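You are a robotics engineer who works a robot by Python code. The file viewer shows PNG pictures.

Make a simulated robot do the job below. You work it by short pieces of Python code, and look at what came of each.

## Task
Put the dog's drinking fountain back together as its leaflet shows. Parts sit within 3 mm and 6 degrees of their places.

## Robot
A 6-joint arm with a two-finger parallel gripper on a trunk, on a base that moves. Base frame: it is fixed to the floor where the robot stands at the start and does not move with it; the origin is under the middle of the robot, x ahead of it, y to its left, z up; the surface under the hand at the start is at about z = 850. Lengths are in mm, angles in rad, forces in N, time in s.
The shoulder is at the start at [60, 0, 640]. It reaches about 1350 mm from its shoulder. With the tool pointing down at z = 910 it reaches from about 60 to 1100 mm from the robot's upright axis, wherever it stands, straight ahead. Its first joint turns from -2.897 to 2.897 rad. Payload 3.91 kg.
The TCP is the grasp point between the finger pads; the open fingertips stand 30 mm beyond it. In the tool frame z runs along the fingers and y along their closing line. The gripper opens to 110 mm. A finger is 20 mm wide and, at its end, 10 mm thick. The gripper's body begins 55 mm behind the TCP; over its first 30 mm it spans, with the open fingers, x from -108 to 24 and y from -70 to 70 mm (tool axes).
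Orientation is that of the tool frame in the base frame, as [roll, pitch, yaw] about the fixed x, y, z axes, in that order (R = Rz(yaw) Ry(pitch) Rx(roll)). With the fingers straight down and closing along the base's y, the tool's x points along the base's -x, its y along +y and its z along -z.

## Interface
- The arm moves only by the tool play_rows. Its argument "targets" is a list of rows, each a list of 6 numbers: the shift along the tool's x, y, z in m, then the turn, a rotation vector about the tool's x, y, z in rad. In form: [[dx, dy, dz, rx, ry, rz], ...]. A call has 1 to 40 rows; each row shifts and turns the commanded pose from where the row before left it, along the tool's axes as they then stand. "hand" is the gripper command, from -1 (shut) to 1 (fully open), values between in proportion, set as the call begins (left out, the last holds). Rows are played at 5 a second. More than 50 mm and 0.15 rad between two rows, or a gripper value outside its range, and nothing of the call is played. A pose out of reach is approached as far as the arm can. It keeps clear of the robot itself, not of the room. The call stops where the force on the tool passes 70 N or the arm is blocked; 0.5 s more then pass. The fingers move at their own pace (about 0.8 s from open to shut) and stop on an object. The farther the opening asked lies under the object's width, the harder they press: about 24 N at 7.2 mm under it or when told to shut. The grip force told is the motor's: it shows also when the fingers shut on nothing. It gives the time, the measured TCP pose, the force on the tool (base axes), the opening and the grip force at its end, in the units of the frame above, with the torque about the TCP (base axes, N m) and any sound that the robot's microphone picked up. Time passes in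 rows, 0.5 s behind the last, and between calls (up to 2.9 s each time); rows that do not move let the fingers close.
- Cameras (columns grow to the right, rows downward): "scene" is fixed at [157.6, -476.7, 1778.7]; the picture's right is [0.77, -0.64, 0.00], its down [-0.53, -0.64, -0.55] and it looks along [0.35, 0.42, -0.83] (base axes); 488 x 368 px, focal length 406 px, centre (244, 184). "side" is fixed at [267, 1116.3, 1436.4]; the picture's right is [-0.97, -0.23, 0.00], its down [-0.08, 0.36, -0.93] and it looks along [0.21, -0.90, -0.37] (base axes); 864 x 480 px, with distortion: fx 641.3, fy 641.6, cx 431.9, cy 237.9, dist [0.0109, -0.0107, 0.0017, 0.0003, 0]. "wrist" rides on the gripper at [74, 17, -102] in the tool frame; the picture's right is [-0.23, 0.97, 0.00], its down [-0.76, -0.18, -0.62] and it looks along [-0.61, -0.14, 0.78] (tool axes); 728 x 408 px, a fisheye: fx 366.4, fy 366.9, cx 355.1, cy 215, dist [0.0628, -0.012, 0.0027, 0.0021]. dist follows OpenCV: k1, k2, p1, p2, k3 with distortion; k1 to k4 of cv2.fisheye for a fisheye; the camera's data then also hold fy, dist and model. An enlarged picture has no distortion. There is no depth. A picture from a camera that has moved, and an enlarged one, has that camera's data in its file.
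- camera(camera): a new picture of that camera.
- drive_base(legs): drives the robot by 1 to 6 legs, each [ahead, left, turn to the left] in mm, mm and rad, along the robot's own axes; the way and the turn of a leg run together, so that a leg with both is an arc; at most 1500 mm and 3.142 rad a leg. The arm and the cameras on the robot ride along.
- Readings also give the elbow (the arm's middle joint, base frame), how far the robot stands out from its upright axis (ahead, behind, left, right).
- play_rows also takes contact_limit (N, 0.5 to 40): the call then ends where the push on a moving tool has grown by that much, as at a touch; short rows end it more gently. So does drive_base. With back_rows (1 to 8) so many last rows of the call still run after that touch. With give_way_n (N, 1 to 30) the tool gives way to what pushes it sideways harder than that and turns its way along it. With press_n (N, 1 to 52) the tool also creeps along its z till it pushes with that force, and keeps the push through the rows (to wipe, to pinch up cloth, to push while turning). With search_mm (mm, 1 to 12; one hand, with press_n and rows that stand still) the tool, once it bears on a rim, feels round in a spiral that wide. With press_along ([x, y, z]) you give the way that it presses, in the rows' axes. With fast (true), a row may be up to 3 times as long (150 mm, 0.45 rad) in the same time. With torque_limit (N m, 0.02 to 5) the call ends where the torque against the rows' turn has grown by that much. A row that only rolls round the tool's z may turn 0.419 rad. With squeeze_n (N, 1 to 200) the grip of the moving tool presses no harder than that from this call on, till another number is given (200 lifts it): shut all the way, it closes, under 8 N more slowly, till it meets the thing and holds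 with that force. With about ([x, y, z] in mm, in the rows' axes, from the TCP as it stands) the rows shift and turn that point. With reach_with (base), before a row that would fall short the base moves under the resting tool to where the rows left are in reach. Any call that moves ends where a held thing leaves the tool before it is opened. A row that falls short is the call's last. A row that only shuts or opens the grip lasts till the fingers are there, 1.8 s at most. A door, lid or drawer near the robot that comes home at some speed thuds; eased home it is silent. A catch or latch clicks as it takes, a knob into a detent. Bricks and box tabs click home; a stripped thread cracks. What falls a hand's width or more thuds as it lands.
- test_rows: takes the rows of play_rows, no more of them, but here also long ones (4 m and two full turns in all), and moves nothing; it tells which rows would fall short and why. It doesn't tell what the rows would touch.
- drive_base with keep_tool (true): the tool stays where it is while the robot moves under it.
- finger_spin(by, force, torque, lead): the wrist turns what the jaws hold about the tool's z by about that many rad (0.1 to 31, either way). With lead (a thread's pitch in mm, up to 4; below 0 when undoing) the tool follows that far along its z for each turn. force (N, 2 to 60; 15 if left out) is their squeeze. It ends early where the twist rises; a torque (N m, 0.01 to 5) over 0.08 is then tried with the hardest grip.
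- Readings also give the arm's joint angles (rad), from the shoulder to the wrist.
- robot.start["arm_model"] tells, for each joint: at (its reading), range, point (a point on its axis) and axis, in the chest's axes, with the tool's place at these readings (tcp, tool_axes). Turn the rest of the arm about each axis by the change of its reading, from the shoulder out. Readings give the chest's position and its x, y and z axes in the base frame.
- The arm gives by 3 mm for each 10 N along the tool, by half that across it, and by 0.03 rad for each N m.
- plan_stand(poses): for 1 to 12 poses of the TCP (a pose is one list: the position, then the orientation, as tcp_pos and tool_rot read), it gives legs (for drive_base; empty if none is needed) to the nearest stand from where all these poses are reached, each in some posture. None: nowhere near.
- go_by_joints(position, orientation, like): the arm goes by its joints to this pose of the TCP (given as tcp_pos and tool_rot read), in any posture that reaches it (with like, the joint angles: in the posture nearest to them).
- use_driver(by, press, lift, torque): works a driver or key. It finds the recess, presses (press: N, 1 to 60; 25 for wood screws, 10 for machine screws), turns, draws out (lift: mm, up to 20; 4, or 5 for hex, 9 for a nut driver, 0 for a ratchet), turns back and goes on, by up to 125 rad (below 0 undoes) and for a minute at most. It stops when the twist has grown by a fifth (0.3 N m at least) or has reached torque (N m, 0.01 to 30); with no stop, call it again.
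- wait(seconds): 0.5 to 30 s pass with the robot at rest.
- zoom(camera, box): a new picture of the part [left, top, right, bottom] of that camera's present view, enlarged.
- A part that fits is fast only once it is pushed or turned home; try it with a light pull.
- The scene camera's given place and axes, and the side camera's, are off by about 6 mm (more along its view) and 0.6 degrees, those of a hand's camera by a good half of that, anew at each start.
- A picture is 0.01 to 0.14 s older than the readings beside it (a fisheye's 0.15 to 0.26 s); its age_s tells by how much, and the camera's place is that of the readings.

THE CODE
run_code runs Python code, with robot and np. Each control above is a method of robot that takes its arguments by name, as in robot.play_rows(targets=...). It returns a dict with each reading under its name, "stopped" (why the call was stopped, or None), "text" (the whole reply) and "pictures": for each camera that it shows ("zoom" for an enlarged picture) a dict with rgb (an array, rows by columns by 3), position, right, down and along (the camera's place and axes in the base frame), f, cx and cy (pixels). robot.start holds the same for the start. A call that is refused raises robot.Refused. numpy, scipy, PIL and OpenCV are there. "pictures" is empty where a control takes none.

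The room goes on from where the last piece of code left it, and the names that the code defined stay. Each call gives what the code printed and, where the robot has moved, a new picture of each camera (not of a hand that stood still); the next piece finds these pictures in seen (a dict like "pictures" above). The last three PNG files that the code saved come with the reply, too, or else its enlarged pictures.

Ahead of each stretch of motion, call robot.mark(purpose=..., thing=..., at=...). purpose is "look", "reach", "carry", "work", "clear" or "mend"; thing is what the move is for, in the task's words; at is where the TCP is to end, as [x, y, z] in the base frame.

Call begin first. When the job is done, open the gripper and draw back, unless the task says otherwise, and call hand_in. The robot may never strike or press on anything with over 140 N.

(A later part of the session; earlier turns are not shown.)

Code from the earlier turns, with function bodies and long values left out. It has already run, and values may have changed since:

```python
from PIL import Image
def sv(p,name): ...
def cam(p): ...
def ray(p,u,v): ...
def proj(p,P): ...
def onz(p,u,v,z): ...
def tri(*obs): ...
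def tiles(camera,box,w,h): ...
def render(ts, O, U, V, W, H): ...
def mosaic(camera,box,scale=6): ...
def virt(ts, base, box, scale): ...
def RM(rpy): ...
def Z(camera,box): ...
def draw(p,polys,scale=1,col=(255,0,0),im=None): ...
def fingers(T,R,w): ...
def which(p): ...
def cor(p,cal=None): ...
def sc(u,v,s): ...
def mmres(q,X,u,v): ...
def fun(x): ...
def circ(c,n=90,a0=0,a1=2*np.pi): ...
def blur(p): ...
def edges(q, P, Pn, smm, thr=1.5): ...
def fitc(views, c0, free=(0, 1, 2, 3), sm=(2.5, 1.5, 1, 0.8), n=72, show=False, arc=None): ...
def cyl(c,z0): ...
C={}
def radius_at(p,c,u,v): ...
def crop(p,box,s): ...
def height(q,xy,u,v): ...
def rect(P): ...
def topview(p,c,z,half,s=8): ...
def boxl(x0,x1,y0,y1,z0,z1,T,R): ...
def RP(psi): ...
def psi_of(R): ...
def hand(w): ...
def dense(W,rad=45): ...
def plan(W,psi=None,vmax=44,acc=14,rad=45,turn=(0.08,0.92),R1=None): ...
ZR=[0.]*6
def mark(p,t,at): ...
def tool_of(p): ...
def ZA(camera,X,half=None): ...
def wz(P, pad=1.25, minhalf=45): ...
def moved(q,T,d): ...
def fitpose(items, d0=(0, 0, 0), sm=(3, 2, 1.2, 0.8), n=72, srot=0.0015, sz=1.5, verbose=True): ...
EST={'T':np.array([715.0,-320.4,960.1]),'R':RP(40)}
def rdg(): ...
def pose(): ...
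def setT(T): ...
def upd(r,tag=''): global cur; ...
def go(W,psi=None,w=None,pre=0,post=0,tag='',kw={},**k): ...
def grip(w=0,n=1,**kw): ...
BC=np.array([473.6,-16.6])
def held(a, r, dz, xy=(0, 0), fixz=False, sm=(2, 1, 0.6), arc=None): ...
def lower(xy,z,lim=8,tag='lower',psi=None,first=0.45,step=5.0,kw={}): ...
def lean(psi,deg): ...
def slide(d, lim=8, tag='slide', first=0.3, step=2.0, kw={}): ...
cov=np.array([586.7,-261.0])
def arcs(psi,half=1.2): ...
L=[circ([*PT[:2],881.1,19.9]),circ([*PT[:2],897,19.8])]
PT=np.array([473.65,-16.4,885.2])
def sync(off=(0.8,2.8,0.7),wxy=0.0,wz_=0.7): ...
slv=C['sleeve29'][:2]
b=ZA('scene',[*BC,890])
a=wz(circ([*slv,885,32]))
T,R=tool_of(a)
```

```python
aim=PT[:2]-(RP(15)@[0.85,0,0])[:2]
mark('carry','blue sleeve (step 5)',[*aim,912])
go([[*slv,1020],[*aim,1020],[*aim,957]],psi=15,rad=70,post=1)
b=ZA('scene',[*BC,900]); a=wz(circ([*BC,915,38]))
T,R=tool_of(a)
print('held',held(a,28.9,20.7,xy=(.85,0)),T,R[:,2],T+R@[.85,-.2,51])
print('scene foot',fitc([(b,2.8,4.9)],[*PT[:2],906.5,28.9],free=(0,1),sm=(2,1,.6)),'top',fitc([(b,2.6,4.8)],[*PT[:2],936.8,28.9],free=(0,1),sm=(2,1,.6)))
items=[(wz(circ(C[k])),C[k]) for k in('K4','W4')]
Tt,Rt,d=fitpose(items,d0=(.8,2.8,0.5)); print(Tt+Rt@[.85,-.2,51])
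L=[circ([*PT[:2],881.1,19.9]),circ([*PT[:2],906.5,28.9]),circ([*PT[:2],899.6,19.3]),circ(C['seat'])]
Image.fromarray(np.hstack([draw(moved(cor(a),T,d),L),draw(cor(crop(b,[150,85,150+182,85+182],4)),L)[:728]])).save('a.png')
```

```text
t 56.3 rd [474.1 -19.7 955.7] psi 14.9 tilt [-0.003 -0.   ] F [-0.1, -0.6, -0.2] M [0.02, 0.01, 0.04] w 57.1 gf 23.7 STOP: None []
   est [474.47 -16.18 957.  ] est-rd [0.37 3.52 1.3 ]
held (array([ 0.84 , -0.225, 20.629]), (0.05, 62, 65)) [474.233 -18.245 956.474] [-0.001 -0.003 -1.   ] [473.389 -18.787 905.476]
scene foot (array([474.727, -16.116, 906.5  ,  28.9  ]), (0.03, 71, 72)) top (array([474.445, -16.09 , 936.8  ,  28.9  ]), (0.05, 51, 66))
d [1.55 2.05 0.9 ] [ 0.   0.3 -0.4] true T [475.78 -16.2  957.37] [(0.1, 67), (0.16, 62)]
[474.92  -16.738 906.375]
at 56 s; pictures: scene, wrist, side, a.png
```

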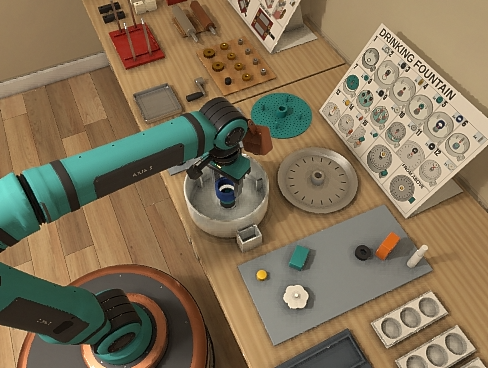

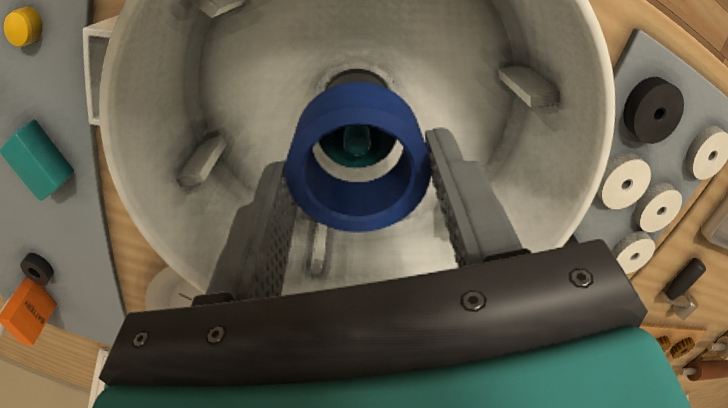

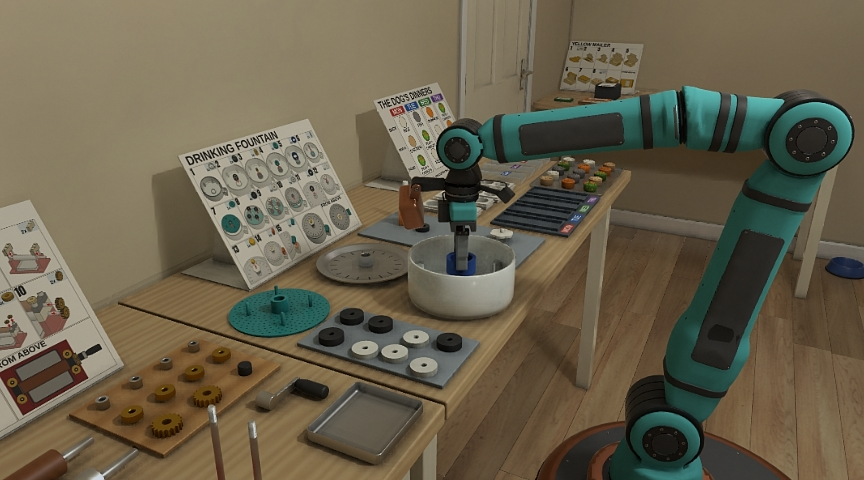

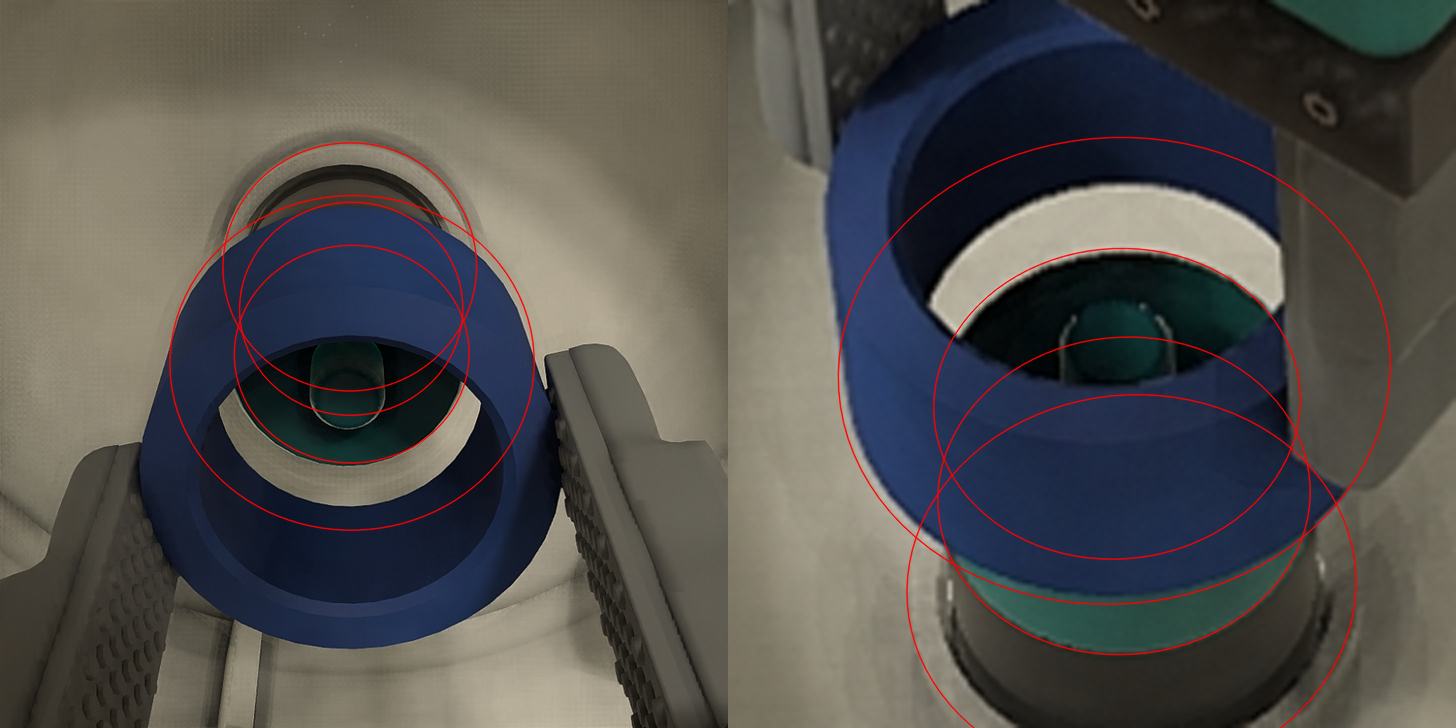

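```python
setT([475.4,-15.9,957.2])
slide([-0.85,-0.5,-48],lim=6,first=0.1,step=4)
b=ZA('scene',[*BC,890]); a=wz(circ([*BC,885,36]))
Image.fromarray(np.hstack([a['rgb'],crop(b,[150,85,150+182,85+182],4)['rgb'][:728]]).astype(np.uint8)).save('a.png'); print(tool_of(a)[0])
```

```text
slide t 59.6 rd [473.3 -19.8 910.8] psi 14.9 tilt [-0.003 -0.   ] F [0.2, -0.2, 0.6] M [-0.02, 0.02, -0.05] w 57.1 gf 24.1 STOP: stopped in row 12: the force on the tool changed by as much as was asked; the commanded pose now lies on the row's line, as far along as the tool got ["stopped in row 12: the force on the tool changed by as much as was asked; the commanded pose now lies on the row's line, as far along as the tool got"]
   est [474.55 -16.4  912.3 ]
[472.789 -21.567 912.268]
at 60 s; pictures: scene, wrist, side, a.png
```

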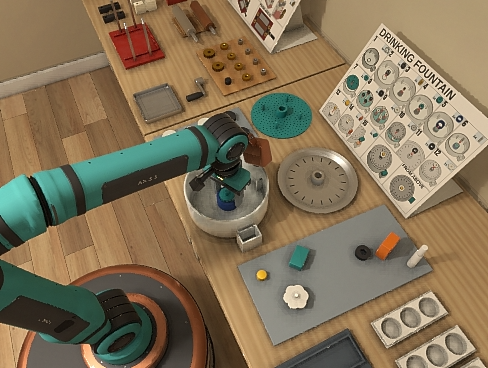

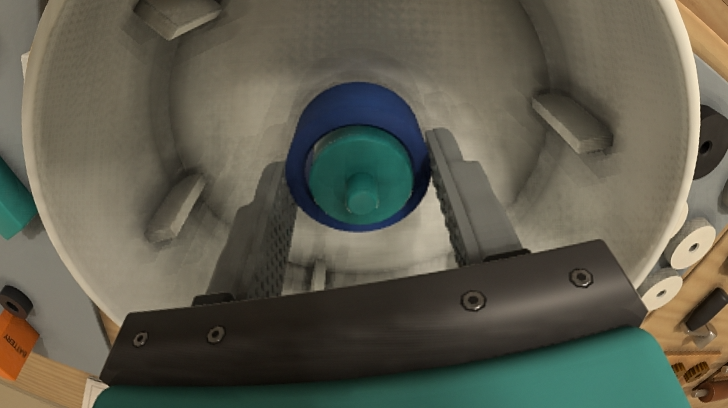

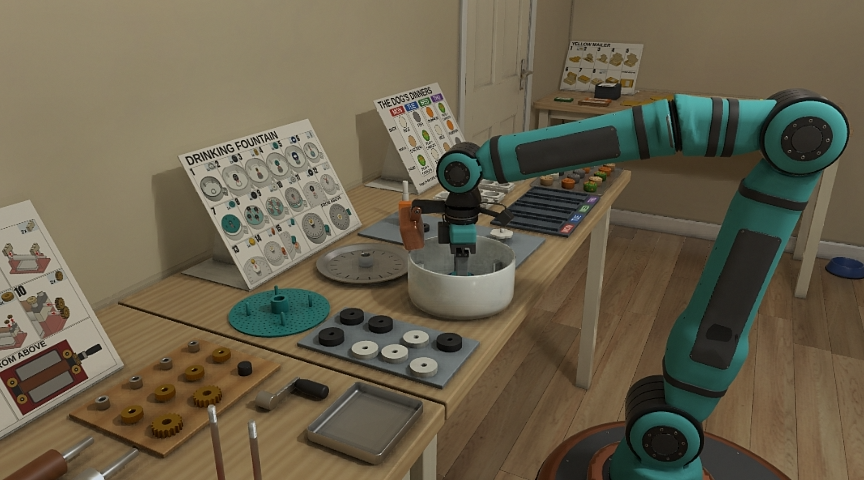

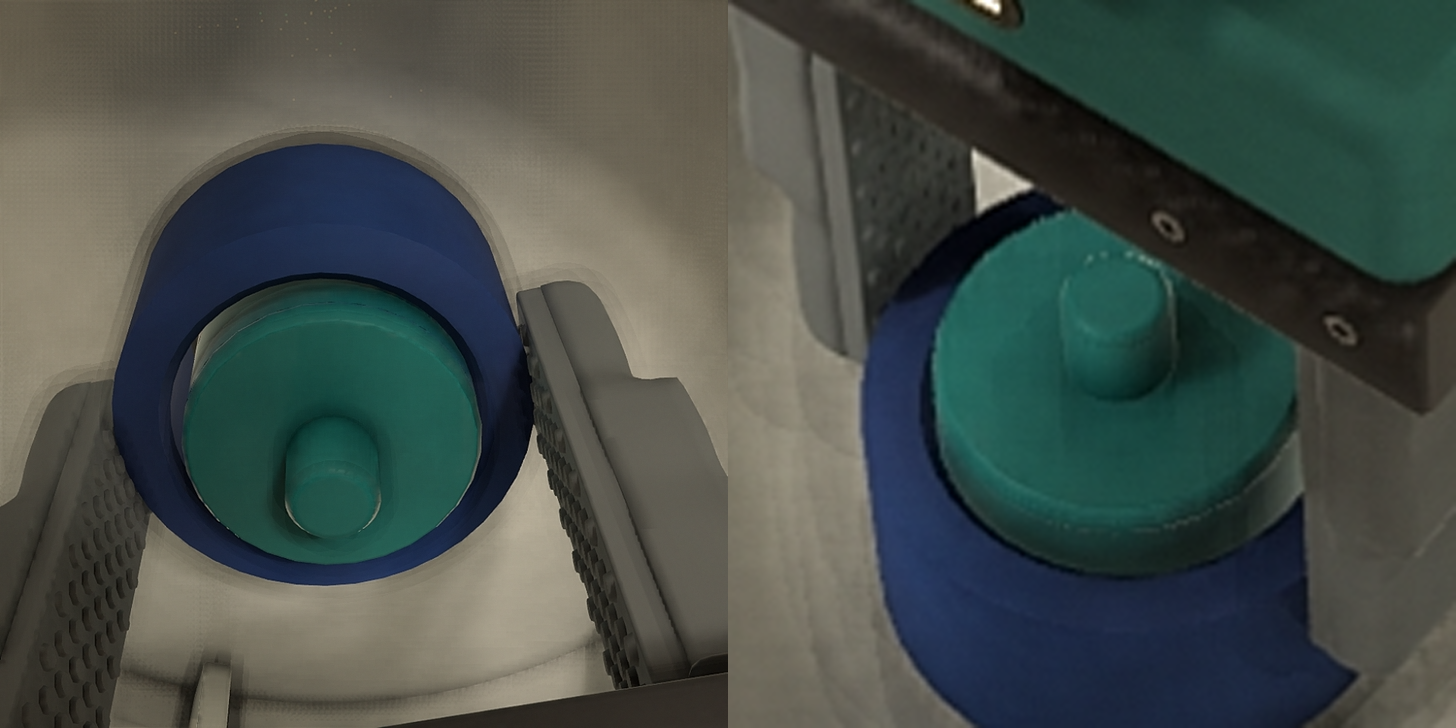

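```python
tube=np.array([701.0,-430.7])
mark('clear','blue sleeve (step 5)',[*BC,978])
go([[474.5,-16.4,950],[477,-22,980]],w=72,pre=2); sync()
b=ZA('scene',[*BC,890]); sv(crop(b,[150,85,150+182,85+182],4),'b.png')
a=wz(circ([*BC,893,33])); 
print('sleeve',fitc([b],[*PT[:2],892.8,28.9],free=(0,1),sm=(1.5,1,.6)))
print('pin',fitc([(b,5.2,9.0)],[*PT[:2],910.3,5.9],free=(0,1),sm=(1.5,1,.6)),fitc([(b,2.6,5.6)],[*PT[:2],900,5.9],free=(0,1),sm=(1.5,1,.6)))
mark('reach','tube (step 6)',[*tube,952])
go([[490,-48,1015],[*tube,1030],[*tube,952]],psi=15,w=32,rad=60)
a0=wz(np.r_[circ([*tube,952,9]),circ([*tube,857,9])])
grip(0)
a=wz(np.r_[circ([*tube,952,9]),circ([*tube,857,9])]); T,R=tool_of(a)
L=[circ([*(T+R@[0,0,0.5]),6.4]),circ([*(T+R@[0,0,33.1]),8.5]),circ([*(T+R@[0,0,95.3]),8.5])]
Image.fromarray(np.hstack([a0['rgb'].astype(np.uint8),draw(cor(a),L)])).save('a.png')
```

```text
t 61.8 rd [475.8 -26.  979.6] psi 14.9 tilt [-0.004 -0.001] F [-0.7, 0.9, 0.3] M [0.03, -0.01, 0.03] w 71.9 gf 0.2 STOP: None []
   est [477. -22. 980.] est-rd [1.2 4.  0.4]
   sync diff [-0.17 -1.73  0.67]
sleeve (array([473.805, -18.29 , 892.8  ,  28.9  ]), (0.13, 66, 69))
pin (array([474.25 , -16.465, 910.3  ,   5.9  ]), (0.15, 63, 69)) (array([473.586, -16.869, 900.   ,   5.9  ]), (0.04, 54, 72))
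 t 66.0 rd [ 698.9 -435.6  950.9] psi 14.9 tilt [-0.002  0.002] F [0.2, -0.3, -0.4] M [0.01, -0.03, 0.02] w 32.2 gf 0.2 STOP: None []
   est [ 701.  -430.7  952. ] est-rd [2.1 4.9 1.1]
grip t 67.0 rd [ 699.2 -435.3  951.4] psi 14.9 tilt [-0.002  0.002] F [-1.1, 0.8, 0.9] M [0.02, -0.01, 0.01] w 13.1 gf 24.0 STOP: None ['mean force: [0.03, -0.14, 0.22]']
at 67 s; pictures: scene, wrist, side, b.png, a.png
```

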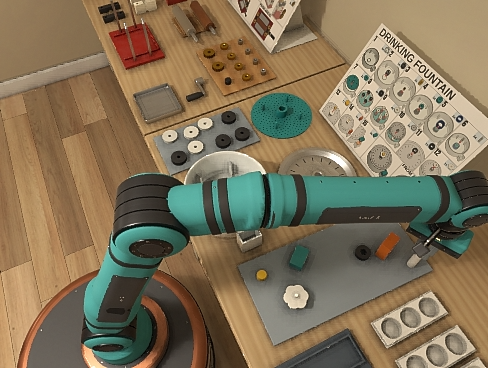

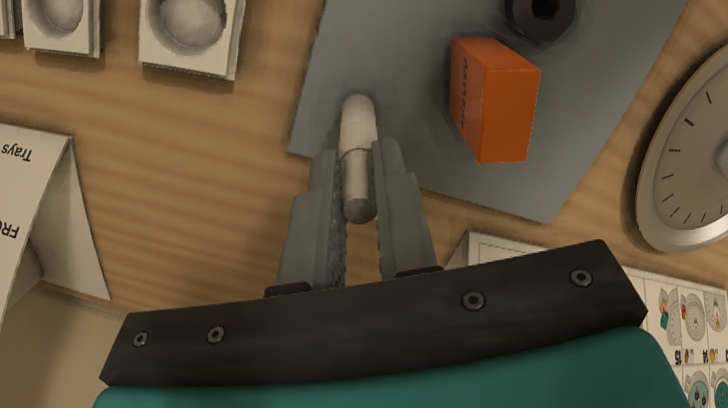

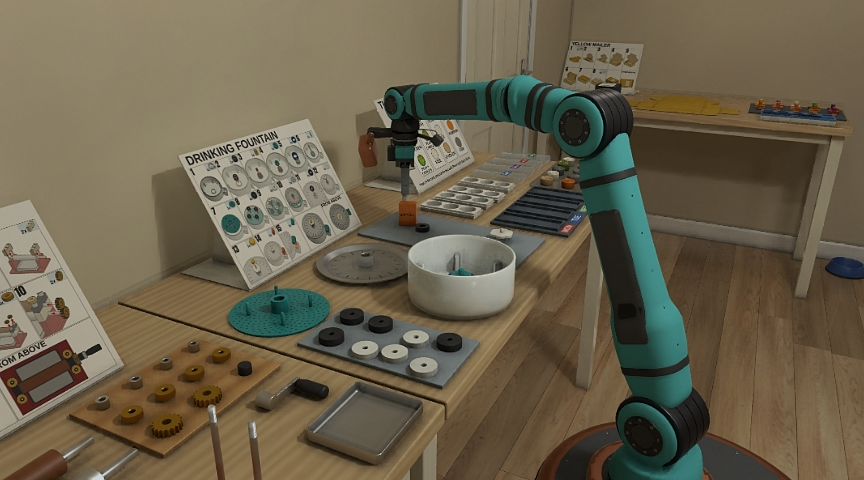

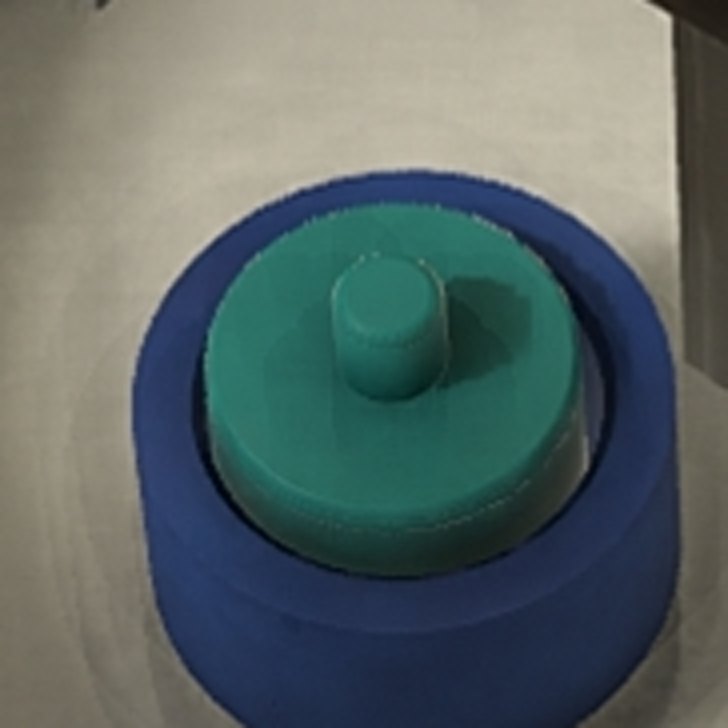

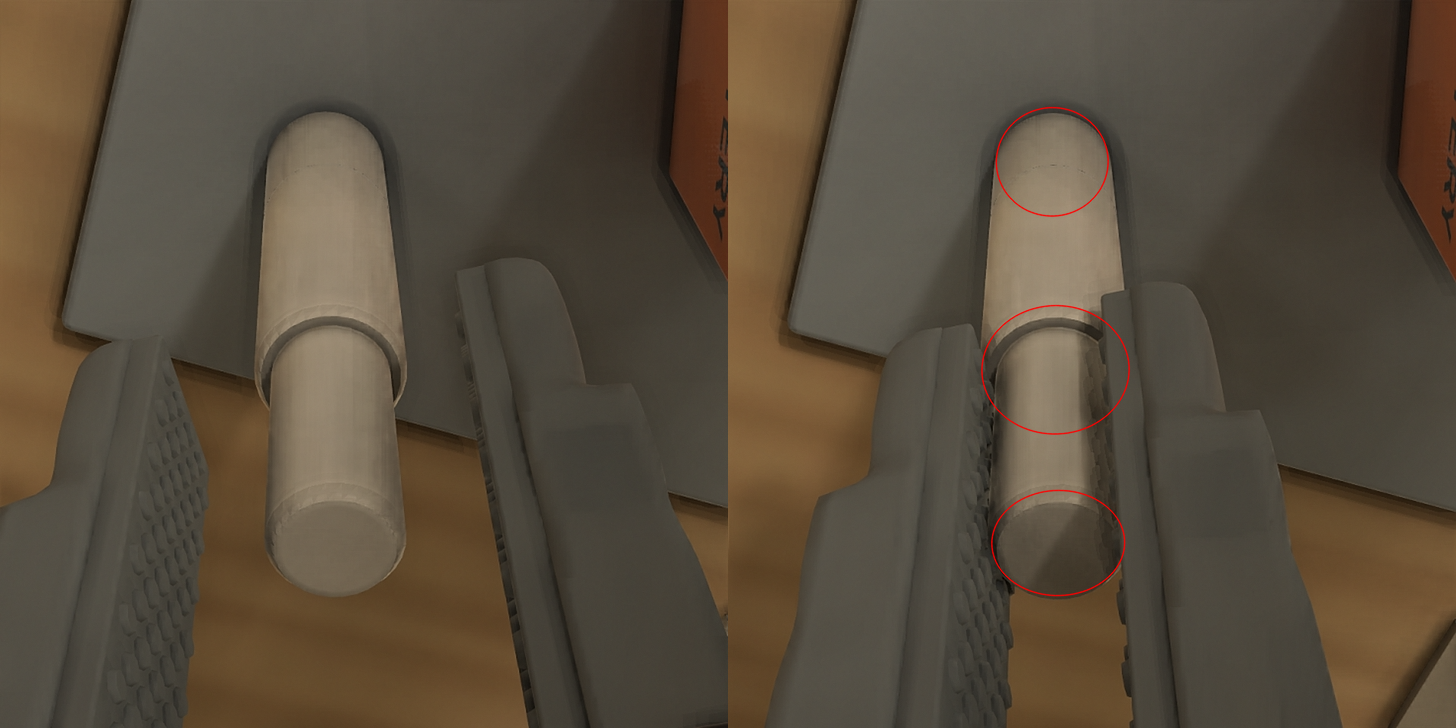

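```python
PIN=np.array([473.7,-16.85])
aim=PIN-(RP(15)@[-0.6,0,0])[:2]
mark('carry','tube (step 6)',[*aim,995])
go([[*tube,1075],[*aim,1075],[*aim,1012.5]],psi=15,rad=50,post=1)
b=ZA('scene',[*BC,920]); a=wz(circ([*BC,912,32])); c=ZA('side',[*BC,960])
T,R=tool_of(a)
items=[(wz(circ(C[k])),C[k]) for k in('K4','W4')]+[(a,np.array([473.8,-18.2,892.8,28.9]))]
Tt,Rt,d=fitpose(items,d0=(.8,2.8,0.5)); foot=Tt+Rt@[-.7,-.1,95.3]; print(foot)
print('wrist foot',fitc([(a,*arcs(15,1.4))],[*(foot-d[:3]),8.3],free=(0,1),sm=(1.5,1,.6))[0][:3]+d[:3])
print('wrist pin',fitc([(a,*arcs(15,1.4))],[*(np.r_[PIN,900]-d[:3]),5.9],free=(0,1),sm=(1.5,1,.6))[0][:3]+d[:3])
print('scene foot',fitc([(b,2.7,5.4)],[*foot,8.3],free=(0,1),sm=(1.5,1,.6)))
L=[circ([*PIN,900,5.9]),circ([*PIN,917.2,8.3])]
Image.fromarray(np.hstack([draw(moved(cor(a),T,d),L),draw(cor(crop(b,[190,125,190+104,125+104],7)),L)[:728]])).save('a.png')
Image.fromarray(draw(cor(c),[np.array([[*PIN,900],[*PIN,1020]]),circ([*PIN,979.4,8.5]),circ([*PIN,937,8.5])],1.5)).save('c.png')
```

```text
t 71.6 rd [ 472.1  -19.2 1013.7] psi 14.9 tilt [-0.002  0.002] F [0.3, 0.4, 0.3] M [0.02, 0.03, 0.03] w 13.1 gf 24.3 STOP: None []
   est [ 473.12  -17.01 1012.5 ] est-rd [ 1.02  2.19 -1.2 ]
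d [2.68 1.91 0.44] [ 0.1  0.2 -0.8] true T [ 472.52  -16.37 1014.38] [(0.06, 70), (0.24, 47), (0.32, 27)]
[473.259 -16.213 919.077]
wrist foot [473.057 -16.221 919.077]
wrist pin [474.819 -16.962 900.   ]
scene foot (array([472.855, -16.215, 919.077,   8.3  ]), (0.09, 64, 72))
at 72 s; pictures: scene, wrist, side, a.png, c.png
```

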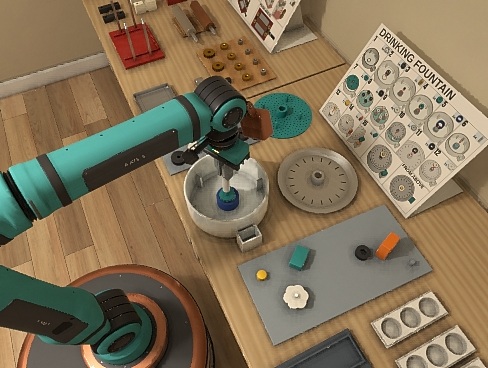

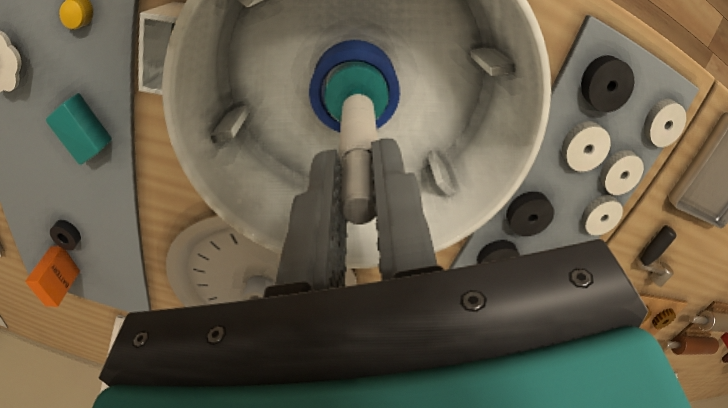

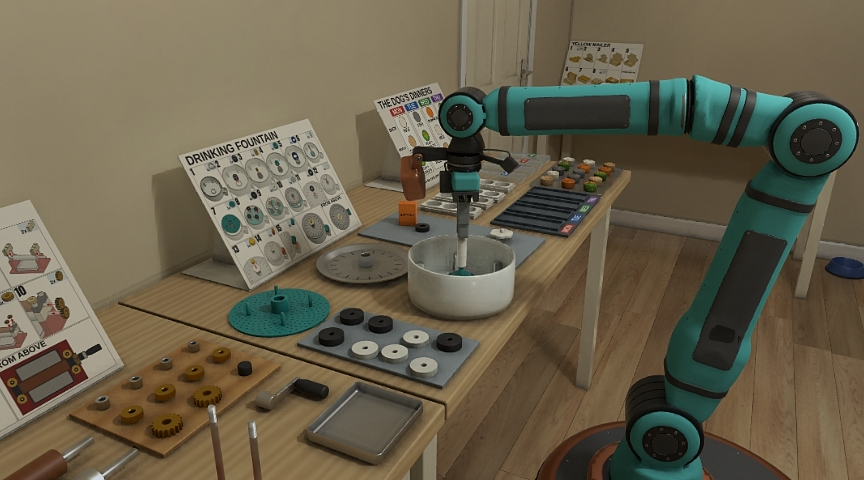

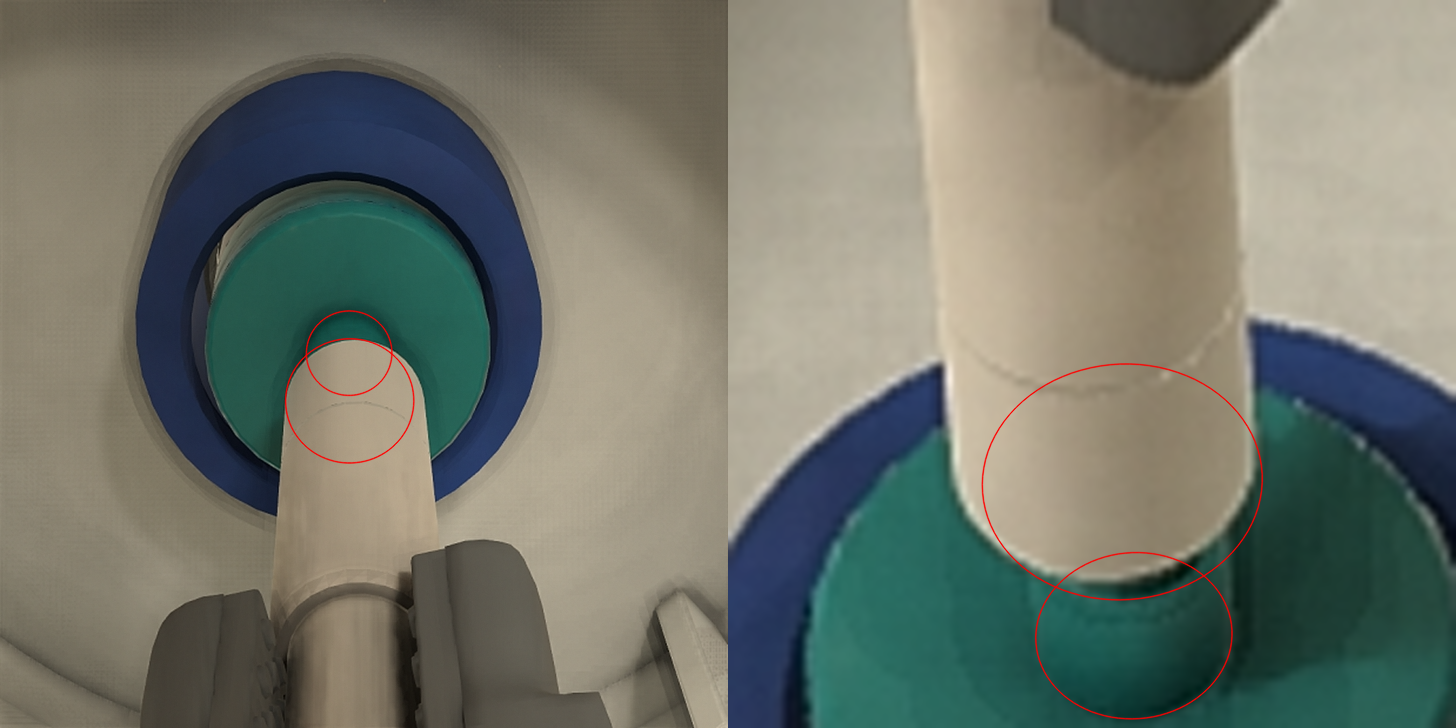

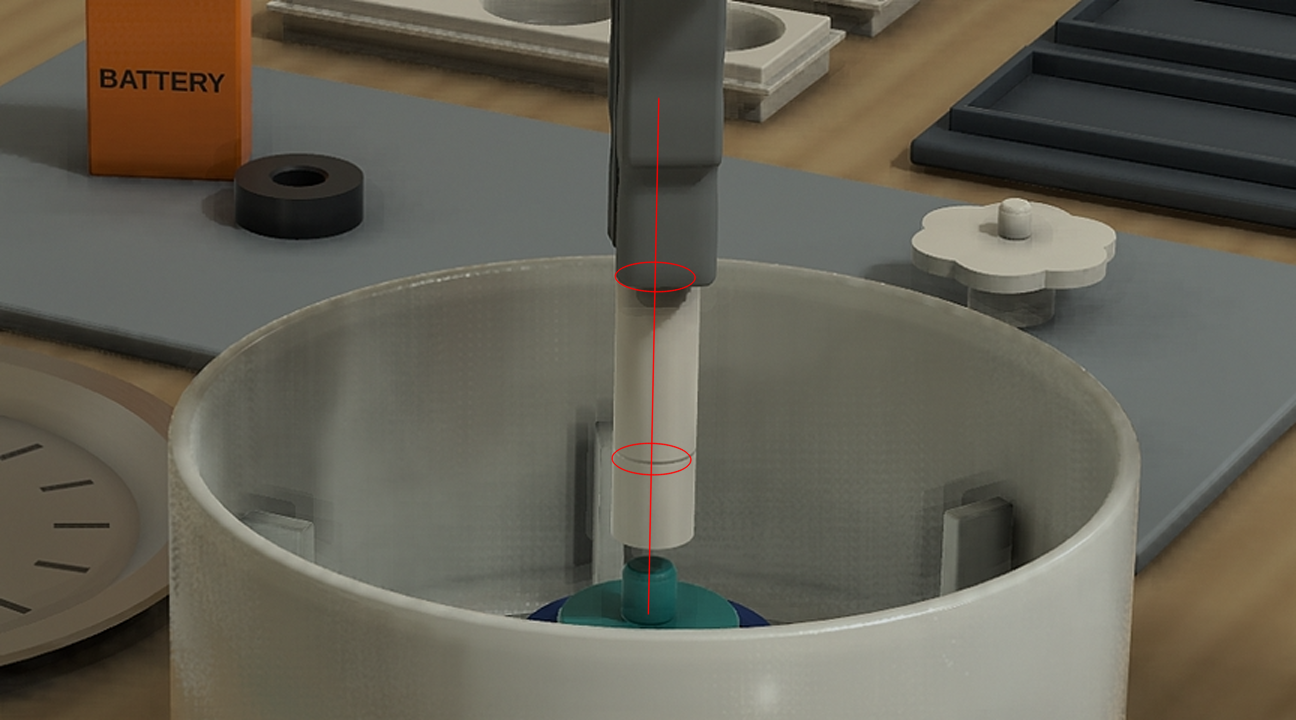

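```python
setT([472.4,-16.6,1013.8])
slide([0.7,-0.3,-25],lim=12,first=0.15,step=2.5)
b=ZA('scene',[*BC,920]); a=wz(circ([*BC,905,32])); c=ZA('side',[*BC,960])
Image.fromarray(np.hstack([a['rgb'],crop(b,[170,110,170+146,110+146],5)['rgb'][:728]]).astype(np.uint8)).save('a.png'); print(tool_of(a)[0]); sv(c,'c.png')
```

```text
slide t 74.3 rd [472.6 -21.4 994.1] psi 15.1 tilt [-0.003  0.007] F [0.0, 1.1, 0.8] M [0.14, 0.0, 0.03] w 13.1 gf 24.5 STOP: stopped in row 10: the force on the tool changed by as much as was asked; the commanded pose now lies on the row's line, as far along as the tool got ['heard: snap, pop', "stopped in row 10: the force on the tool changed by as much as was asked; the commanded pose now lies on the row's line, as far along as the tool got"]
   est [473.1 -16.9 994.2]
[472.838 -21.876 993.99 ]
at 74 s; pictures: scene, wrist, side, a.png, c.png
```

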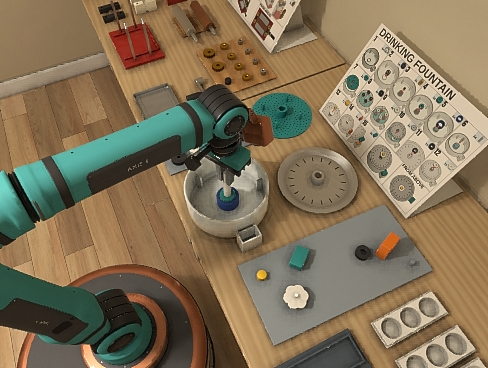

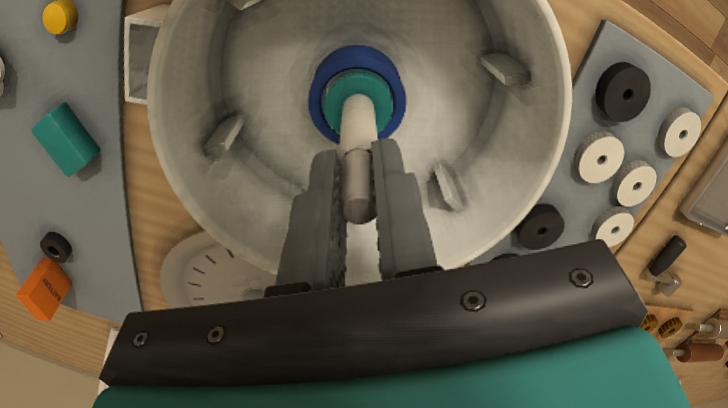

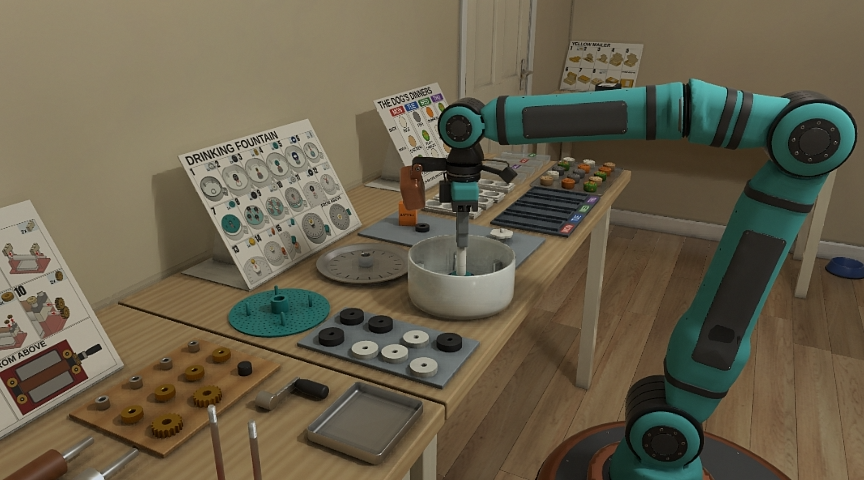

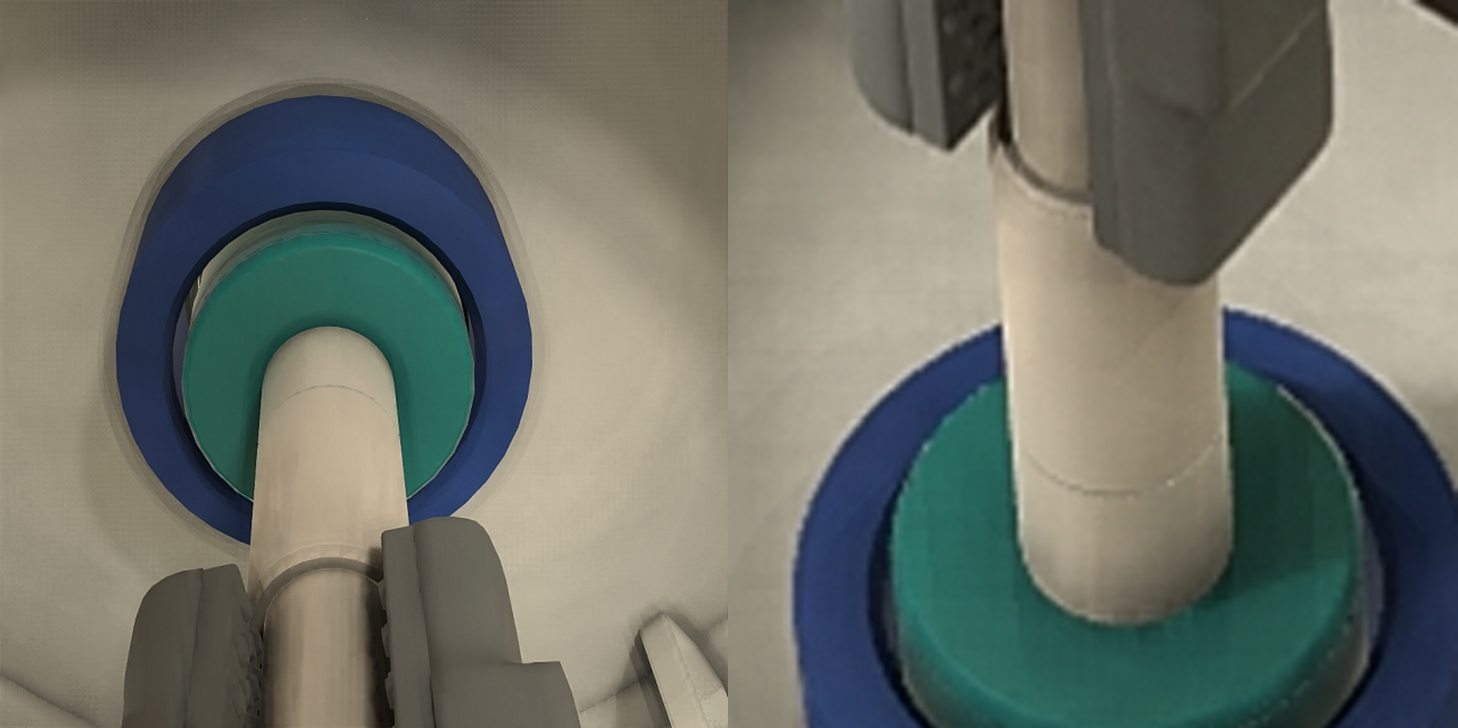

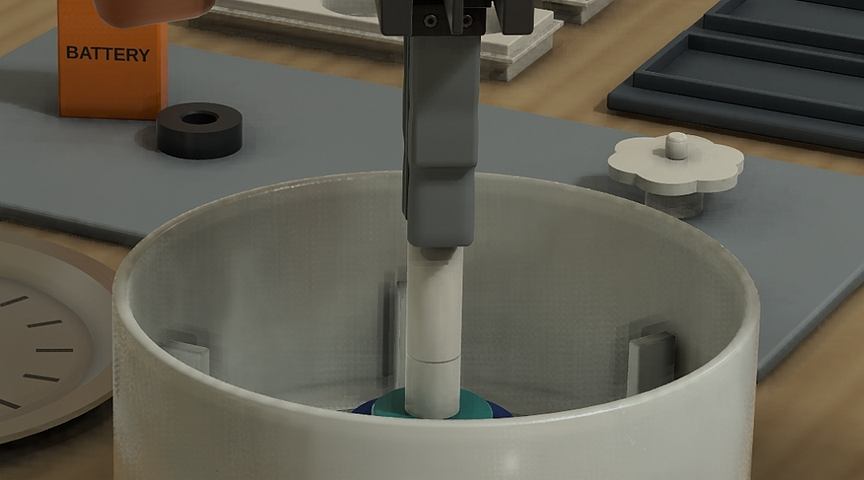

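```python
mark('work','tube (step 6)',[473.1,-16.2,994])
R=pose()[1]
row=[float(x) for x in R.T@np.array([0,0.35,0])/1000]+[0.,0.,0.]
r=upd(robot.play_rows(targets=[row,row,ZR,ZR,ZR],press_n=10),'press'); print(r['text'])
EST['T']=EST['T']+[0,0.7,0]
b=ZA('scene',[*BC,920]); a=wz(circ([*BC,905,32]))
Image.fromarray(np.hstack([a['rgb'],crop(b,[170,110,170+146,110+146],5)['rgb'][:728]]).astype(np.uint8)).save('a.png'); print(tool_of(a)[0])
```

```text
press t 75.5 rd [472.3 -21.1 994. ] psi 15.0 tilt [0.002 0.004] F [-0.9, 2.2, 9.2] M [0.1, 0.05, -0.02] w 13.1 gf 24.3 STOP: None ['mean force: [0.3, 2.08, 10.41]']
time: 75.5
tcp_pos: [472.3, -21.1, 994.0]
tool_rot: [3.138, 0.003, -2.88]
ft_force: [-0.9, 2.2, 9.2]
mean force: [0.3, 2.08, 10.41]
moment: [0.1, 0.05, -0.02]
gripper_width: 13.1
gripper_force: 24.3
joint angles: [0.052, -0.312, 0.0, 2.0, 0.003, 1.45, -0.314]
elbow: [-80.2, 6.9, 1217.3]
joints allow a turn about the tool's z of: [3.316, -2.618]
robot x, y, heading: [-2.6, 1.2, -0.002]
stands out: [599.0, 305.0, 305.0, 305.0]
chest position: [61.4, 1.0, 640.1]
chest axes: [[1.0, 0.0, -0.0011], [0.0, 1.0, -0.0002], [0.0011, 0.0002, 1.0]]
[471.959 -21.283 993.445]
at 76 s; pictures: scene, wrist, side, a.png
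```

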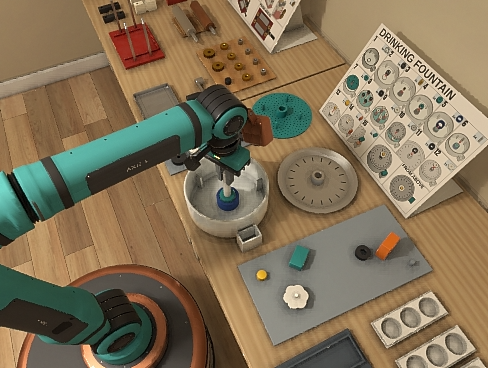

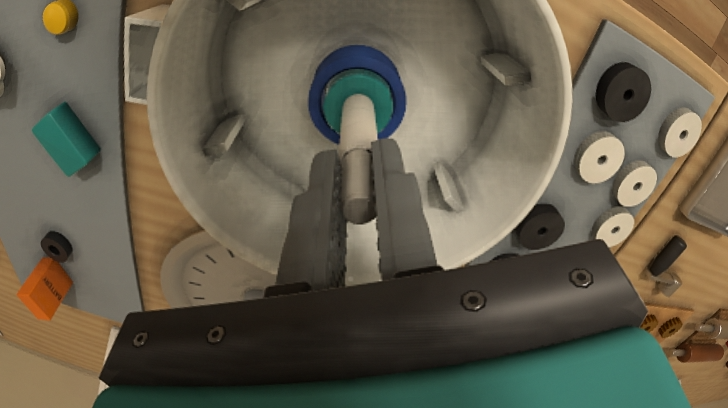

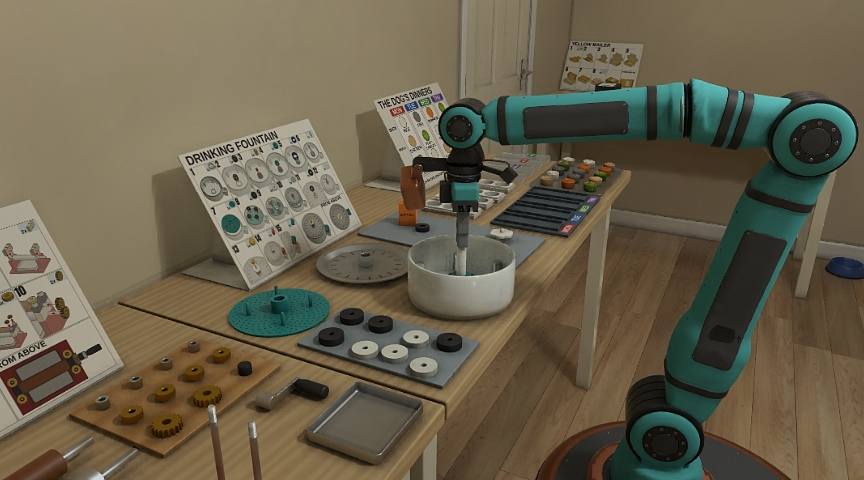

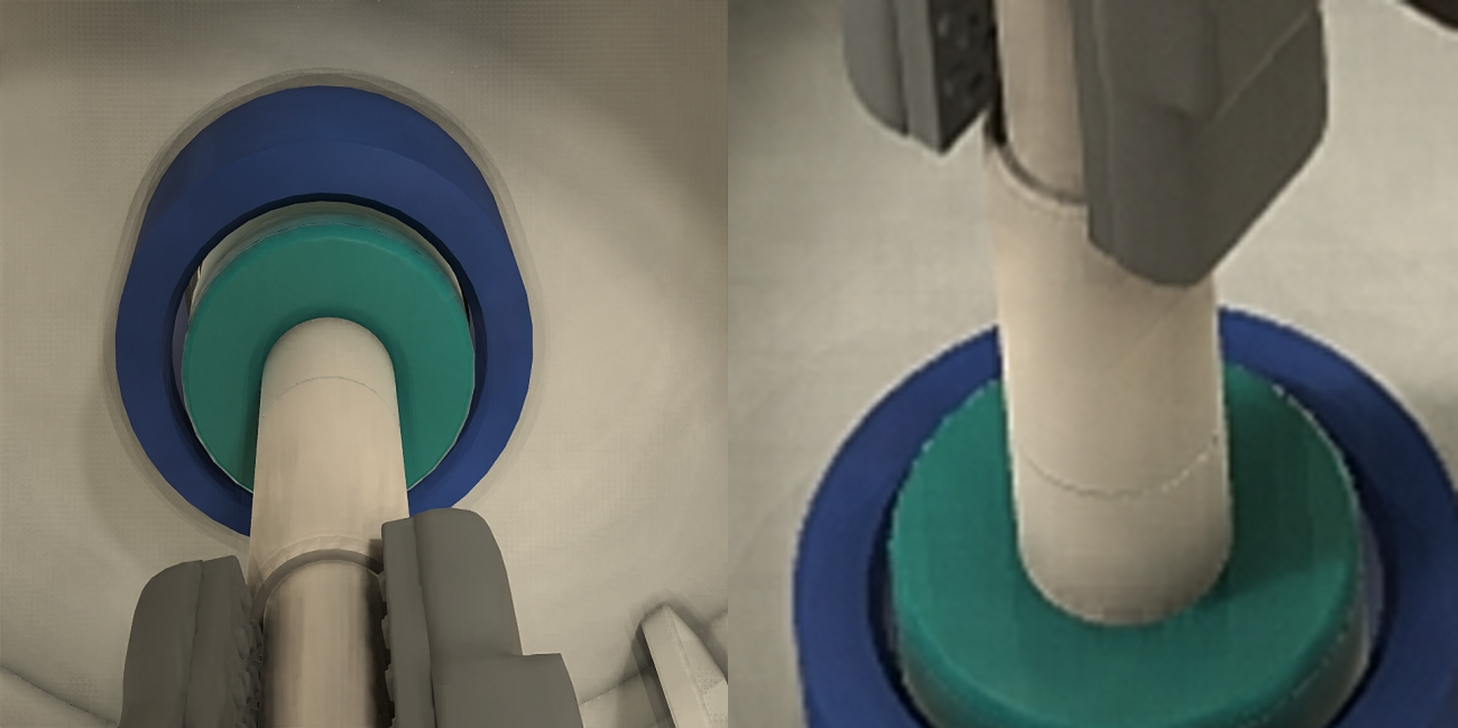

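```python
b0=ZA('scene',[*BC,920])
up=lambda d:[0.,0.,-d/1000,0.,0.,0.]
r=upd(robot.play_rows(targets=[up(1.5),up(1.5),up(1.2),ZR,ZR,ZR]),'pull')
b=ZA('scene',[*BC,920]); a=wz(circ([*BC,905,32]))
Image.fromarray(np.hstack([crop(b0,[170,110,170+146,110+146],5)['rgb'][:728],crop(b,[170,110,170+146,110+146],5)['rgb'][:728]]).astype(np.uint8)).save('a.png'); print(tool_of(a)[0]); sv(a,'b.png')
```

```text
pull t 76.8 rd [472.2 -21.2 994.2] psi 14.9 tilt [-0.001  0.008] F [-0.5, 2.3, -0.3] M [0.15, 0.02, -0.02] w 13.1 gf 24.1 STOP: None ['mean force: [-0.88, 1.63, -1.08]']
[471.026 -21.41  995.712]
at 77 s; pictures: scene, wrist, side, a.png, b.png
```

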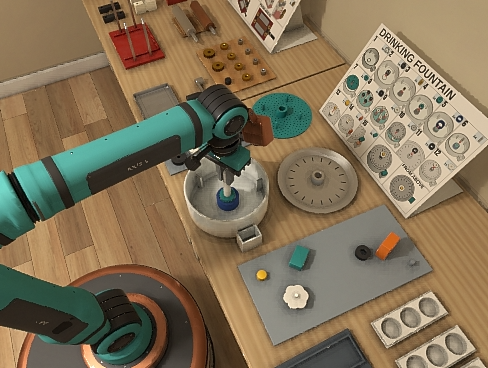

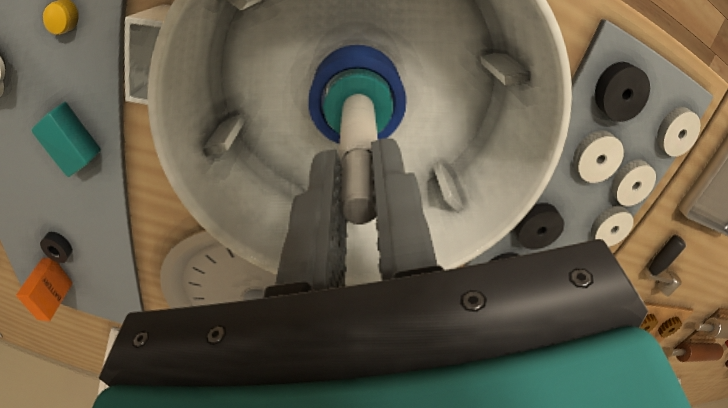

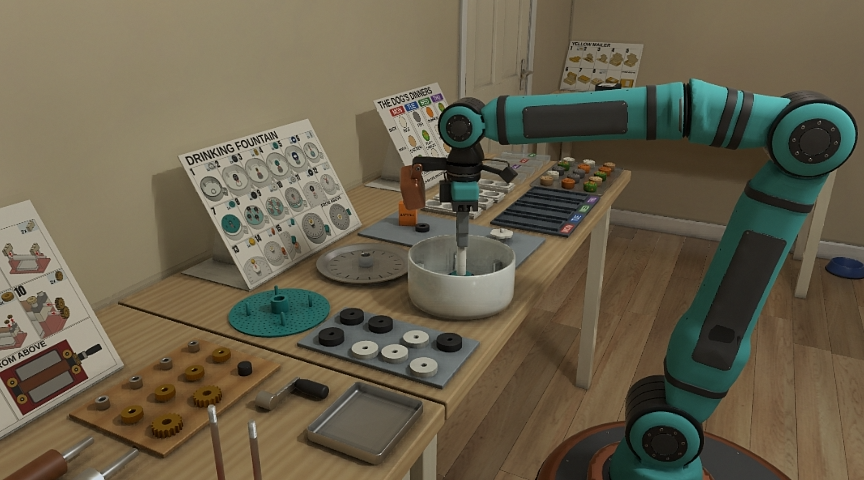

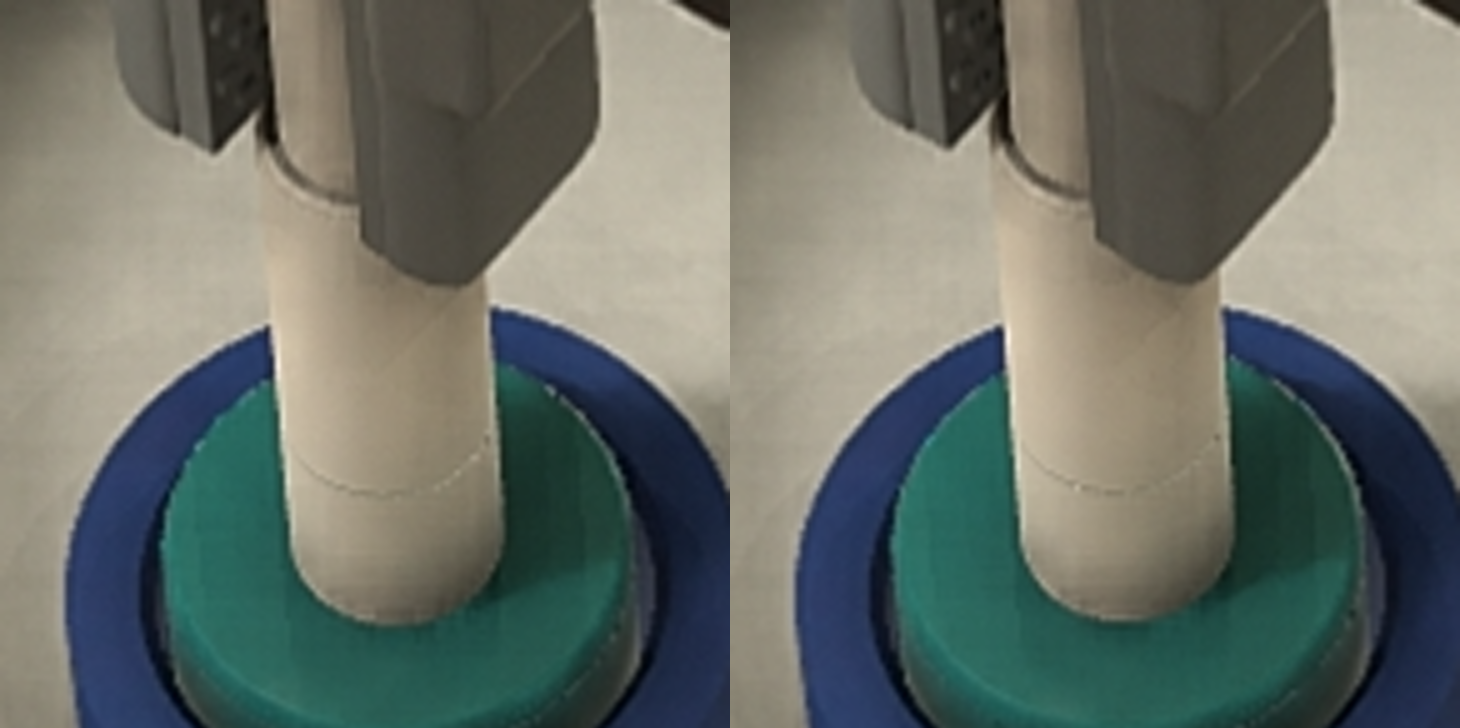

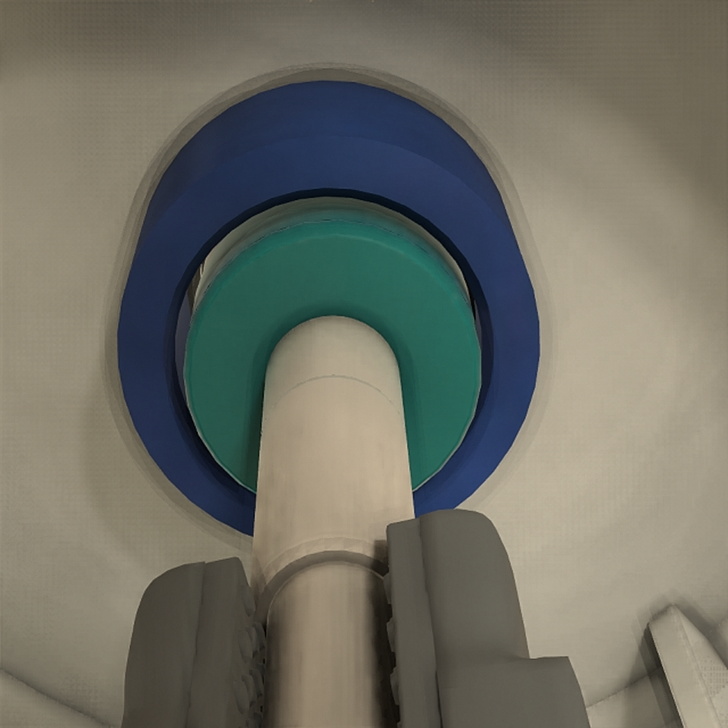

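```python
R=pose()[1]
def rel(d): return [float(x) for x in pose()[1].T@np.array(d,float)/1000]+[0.,0.,0.]
mark('mend','tube and pump cover',[472.8,-15,998])
b0=b; a0=a
r=upd(robot.play_rows(targets=[rel([-.15,.6,1.25]),rel([-.15,.6,1.25]),ZR,ZR,ZR]),'lift')
b=ZA('scene',[*BC,920]); a=wz(circ([*BC,905,32]))
Image.fromarray(np.hstack([crop(b0,[170,130,170+146,130+146],5)['rgb'][:728],crop(b,[170,130,170+146,130+146],5)['rgb'][:728]]).astype(np.uint8)).save('a.png'); print(tool_of(a)[0]); sv(a,'b.png')
```

```text
lift t 77.9 rd [470.8 -19.6 998.1] psi 14.9 tilt [-0.003  0.002] F [-0.6, -0.1, -0.2] M [-0.04, -0.02, -0.04] w 13.1 gf 24.3 STOP: None ['mean force: [0.44, -0.17, -0.49]']
[470.233 -20.811 997.178]
at 78 s; pictures: scene, wrist, side, a.png, b.png
```

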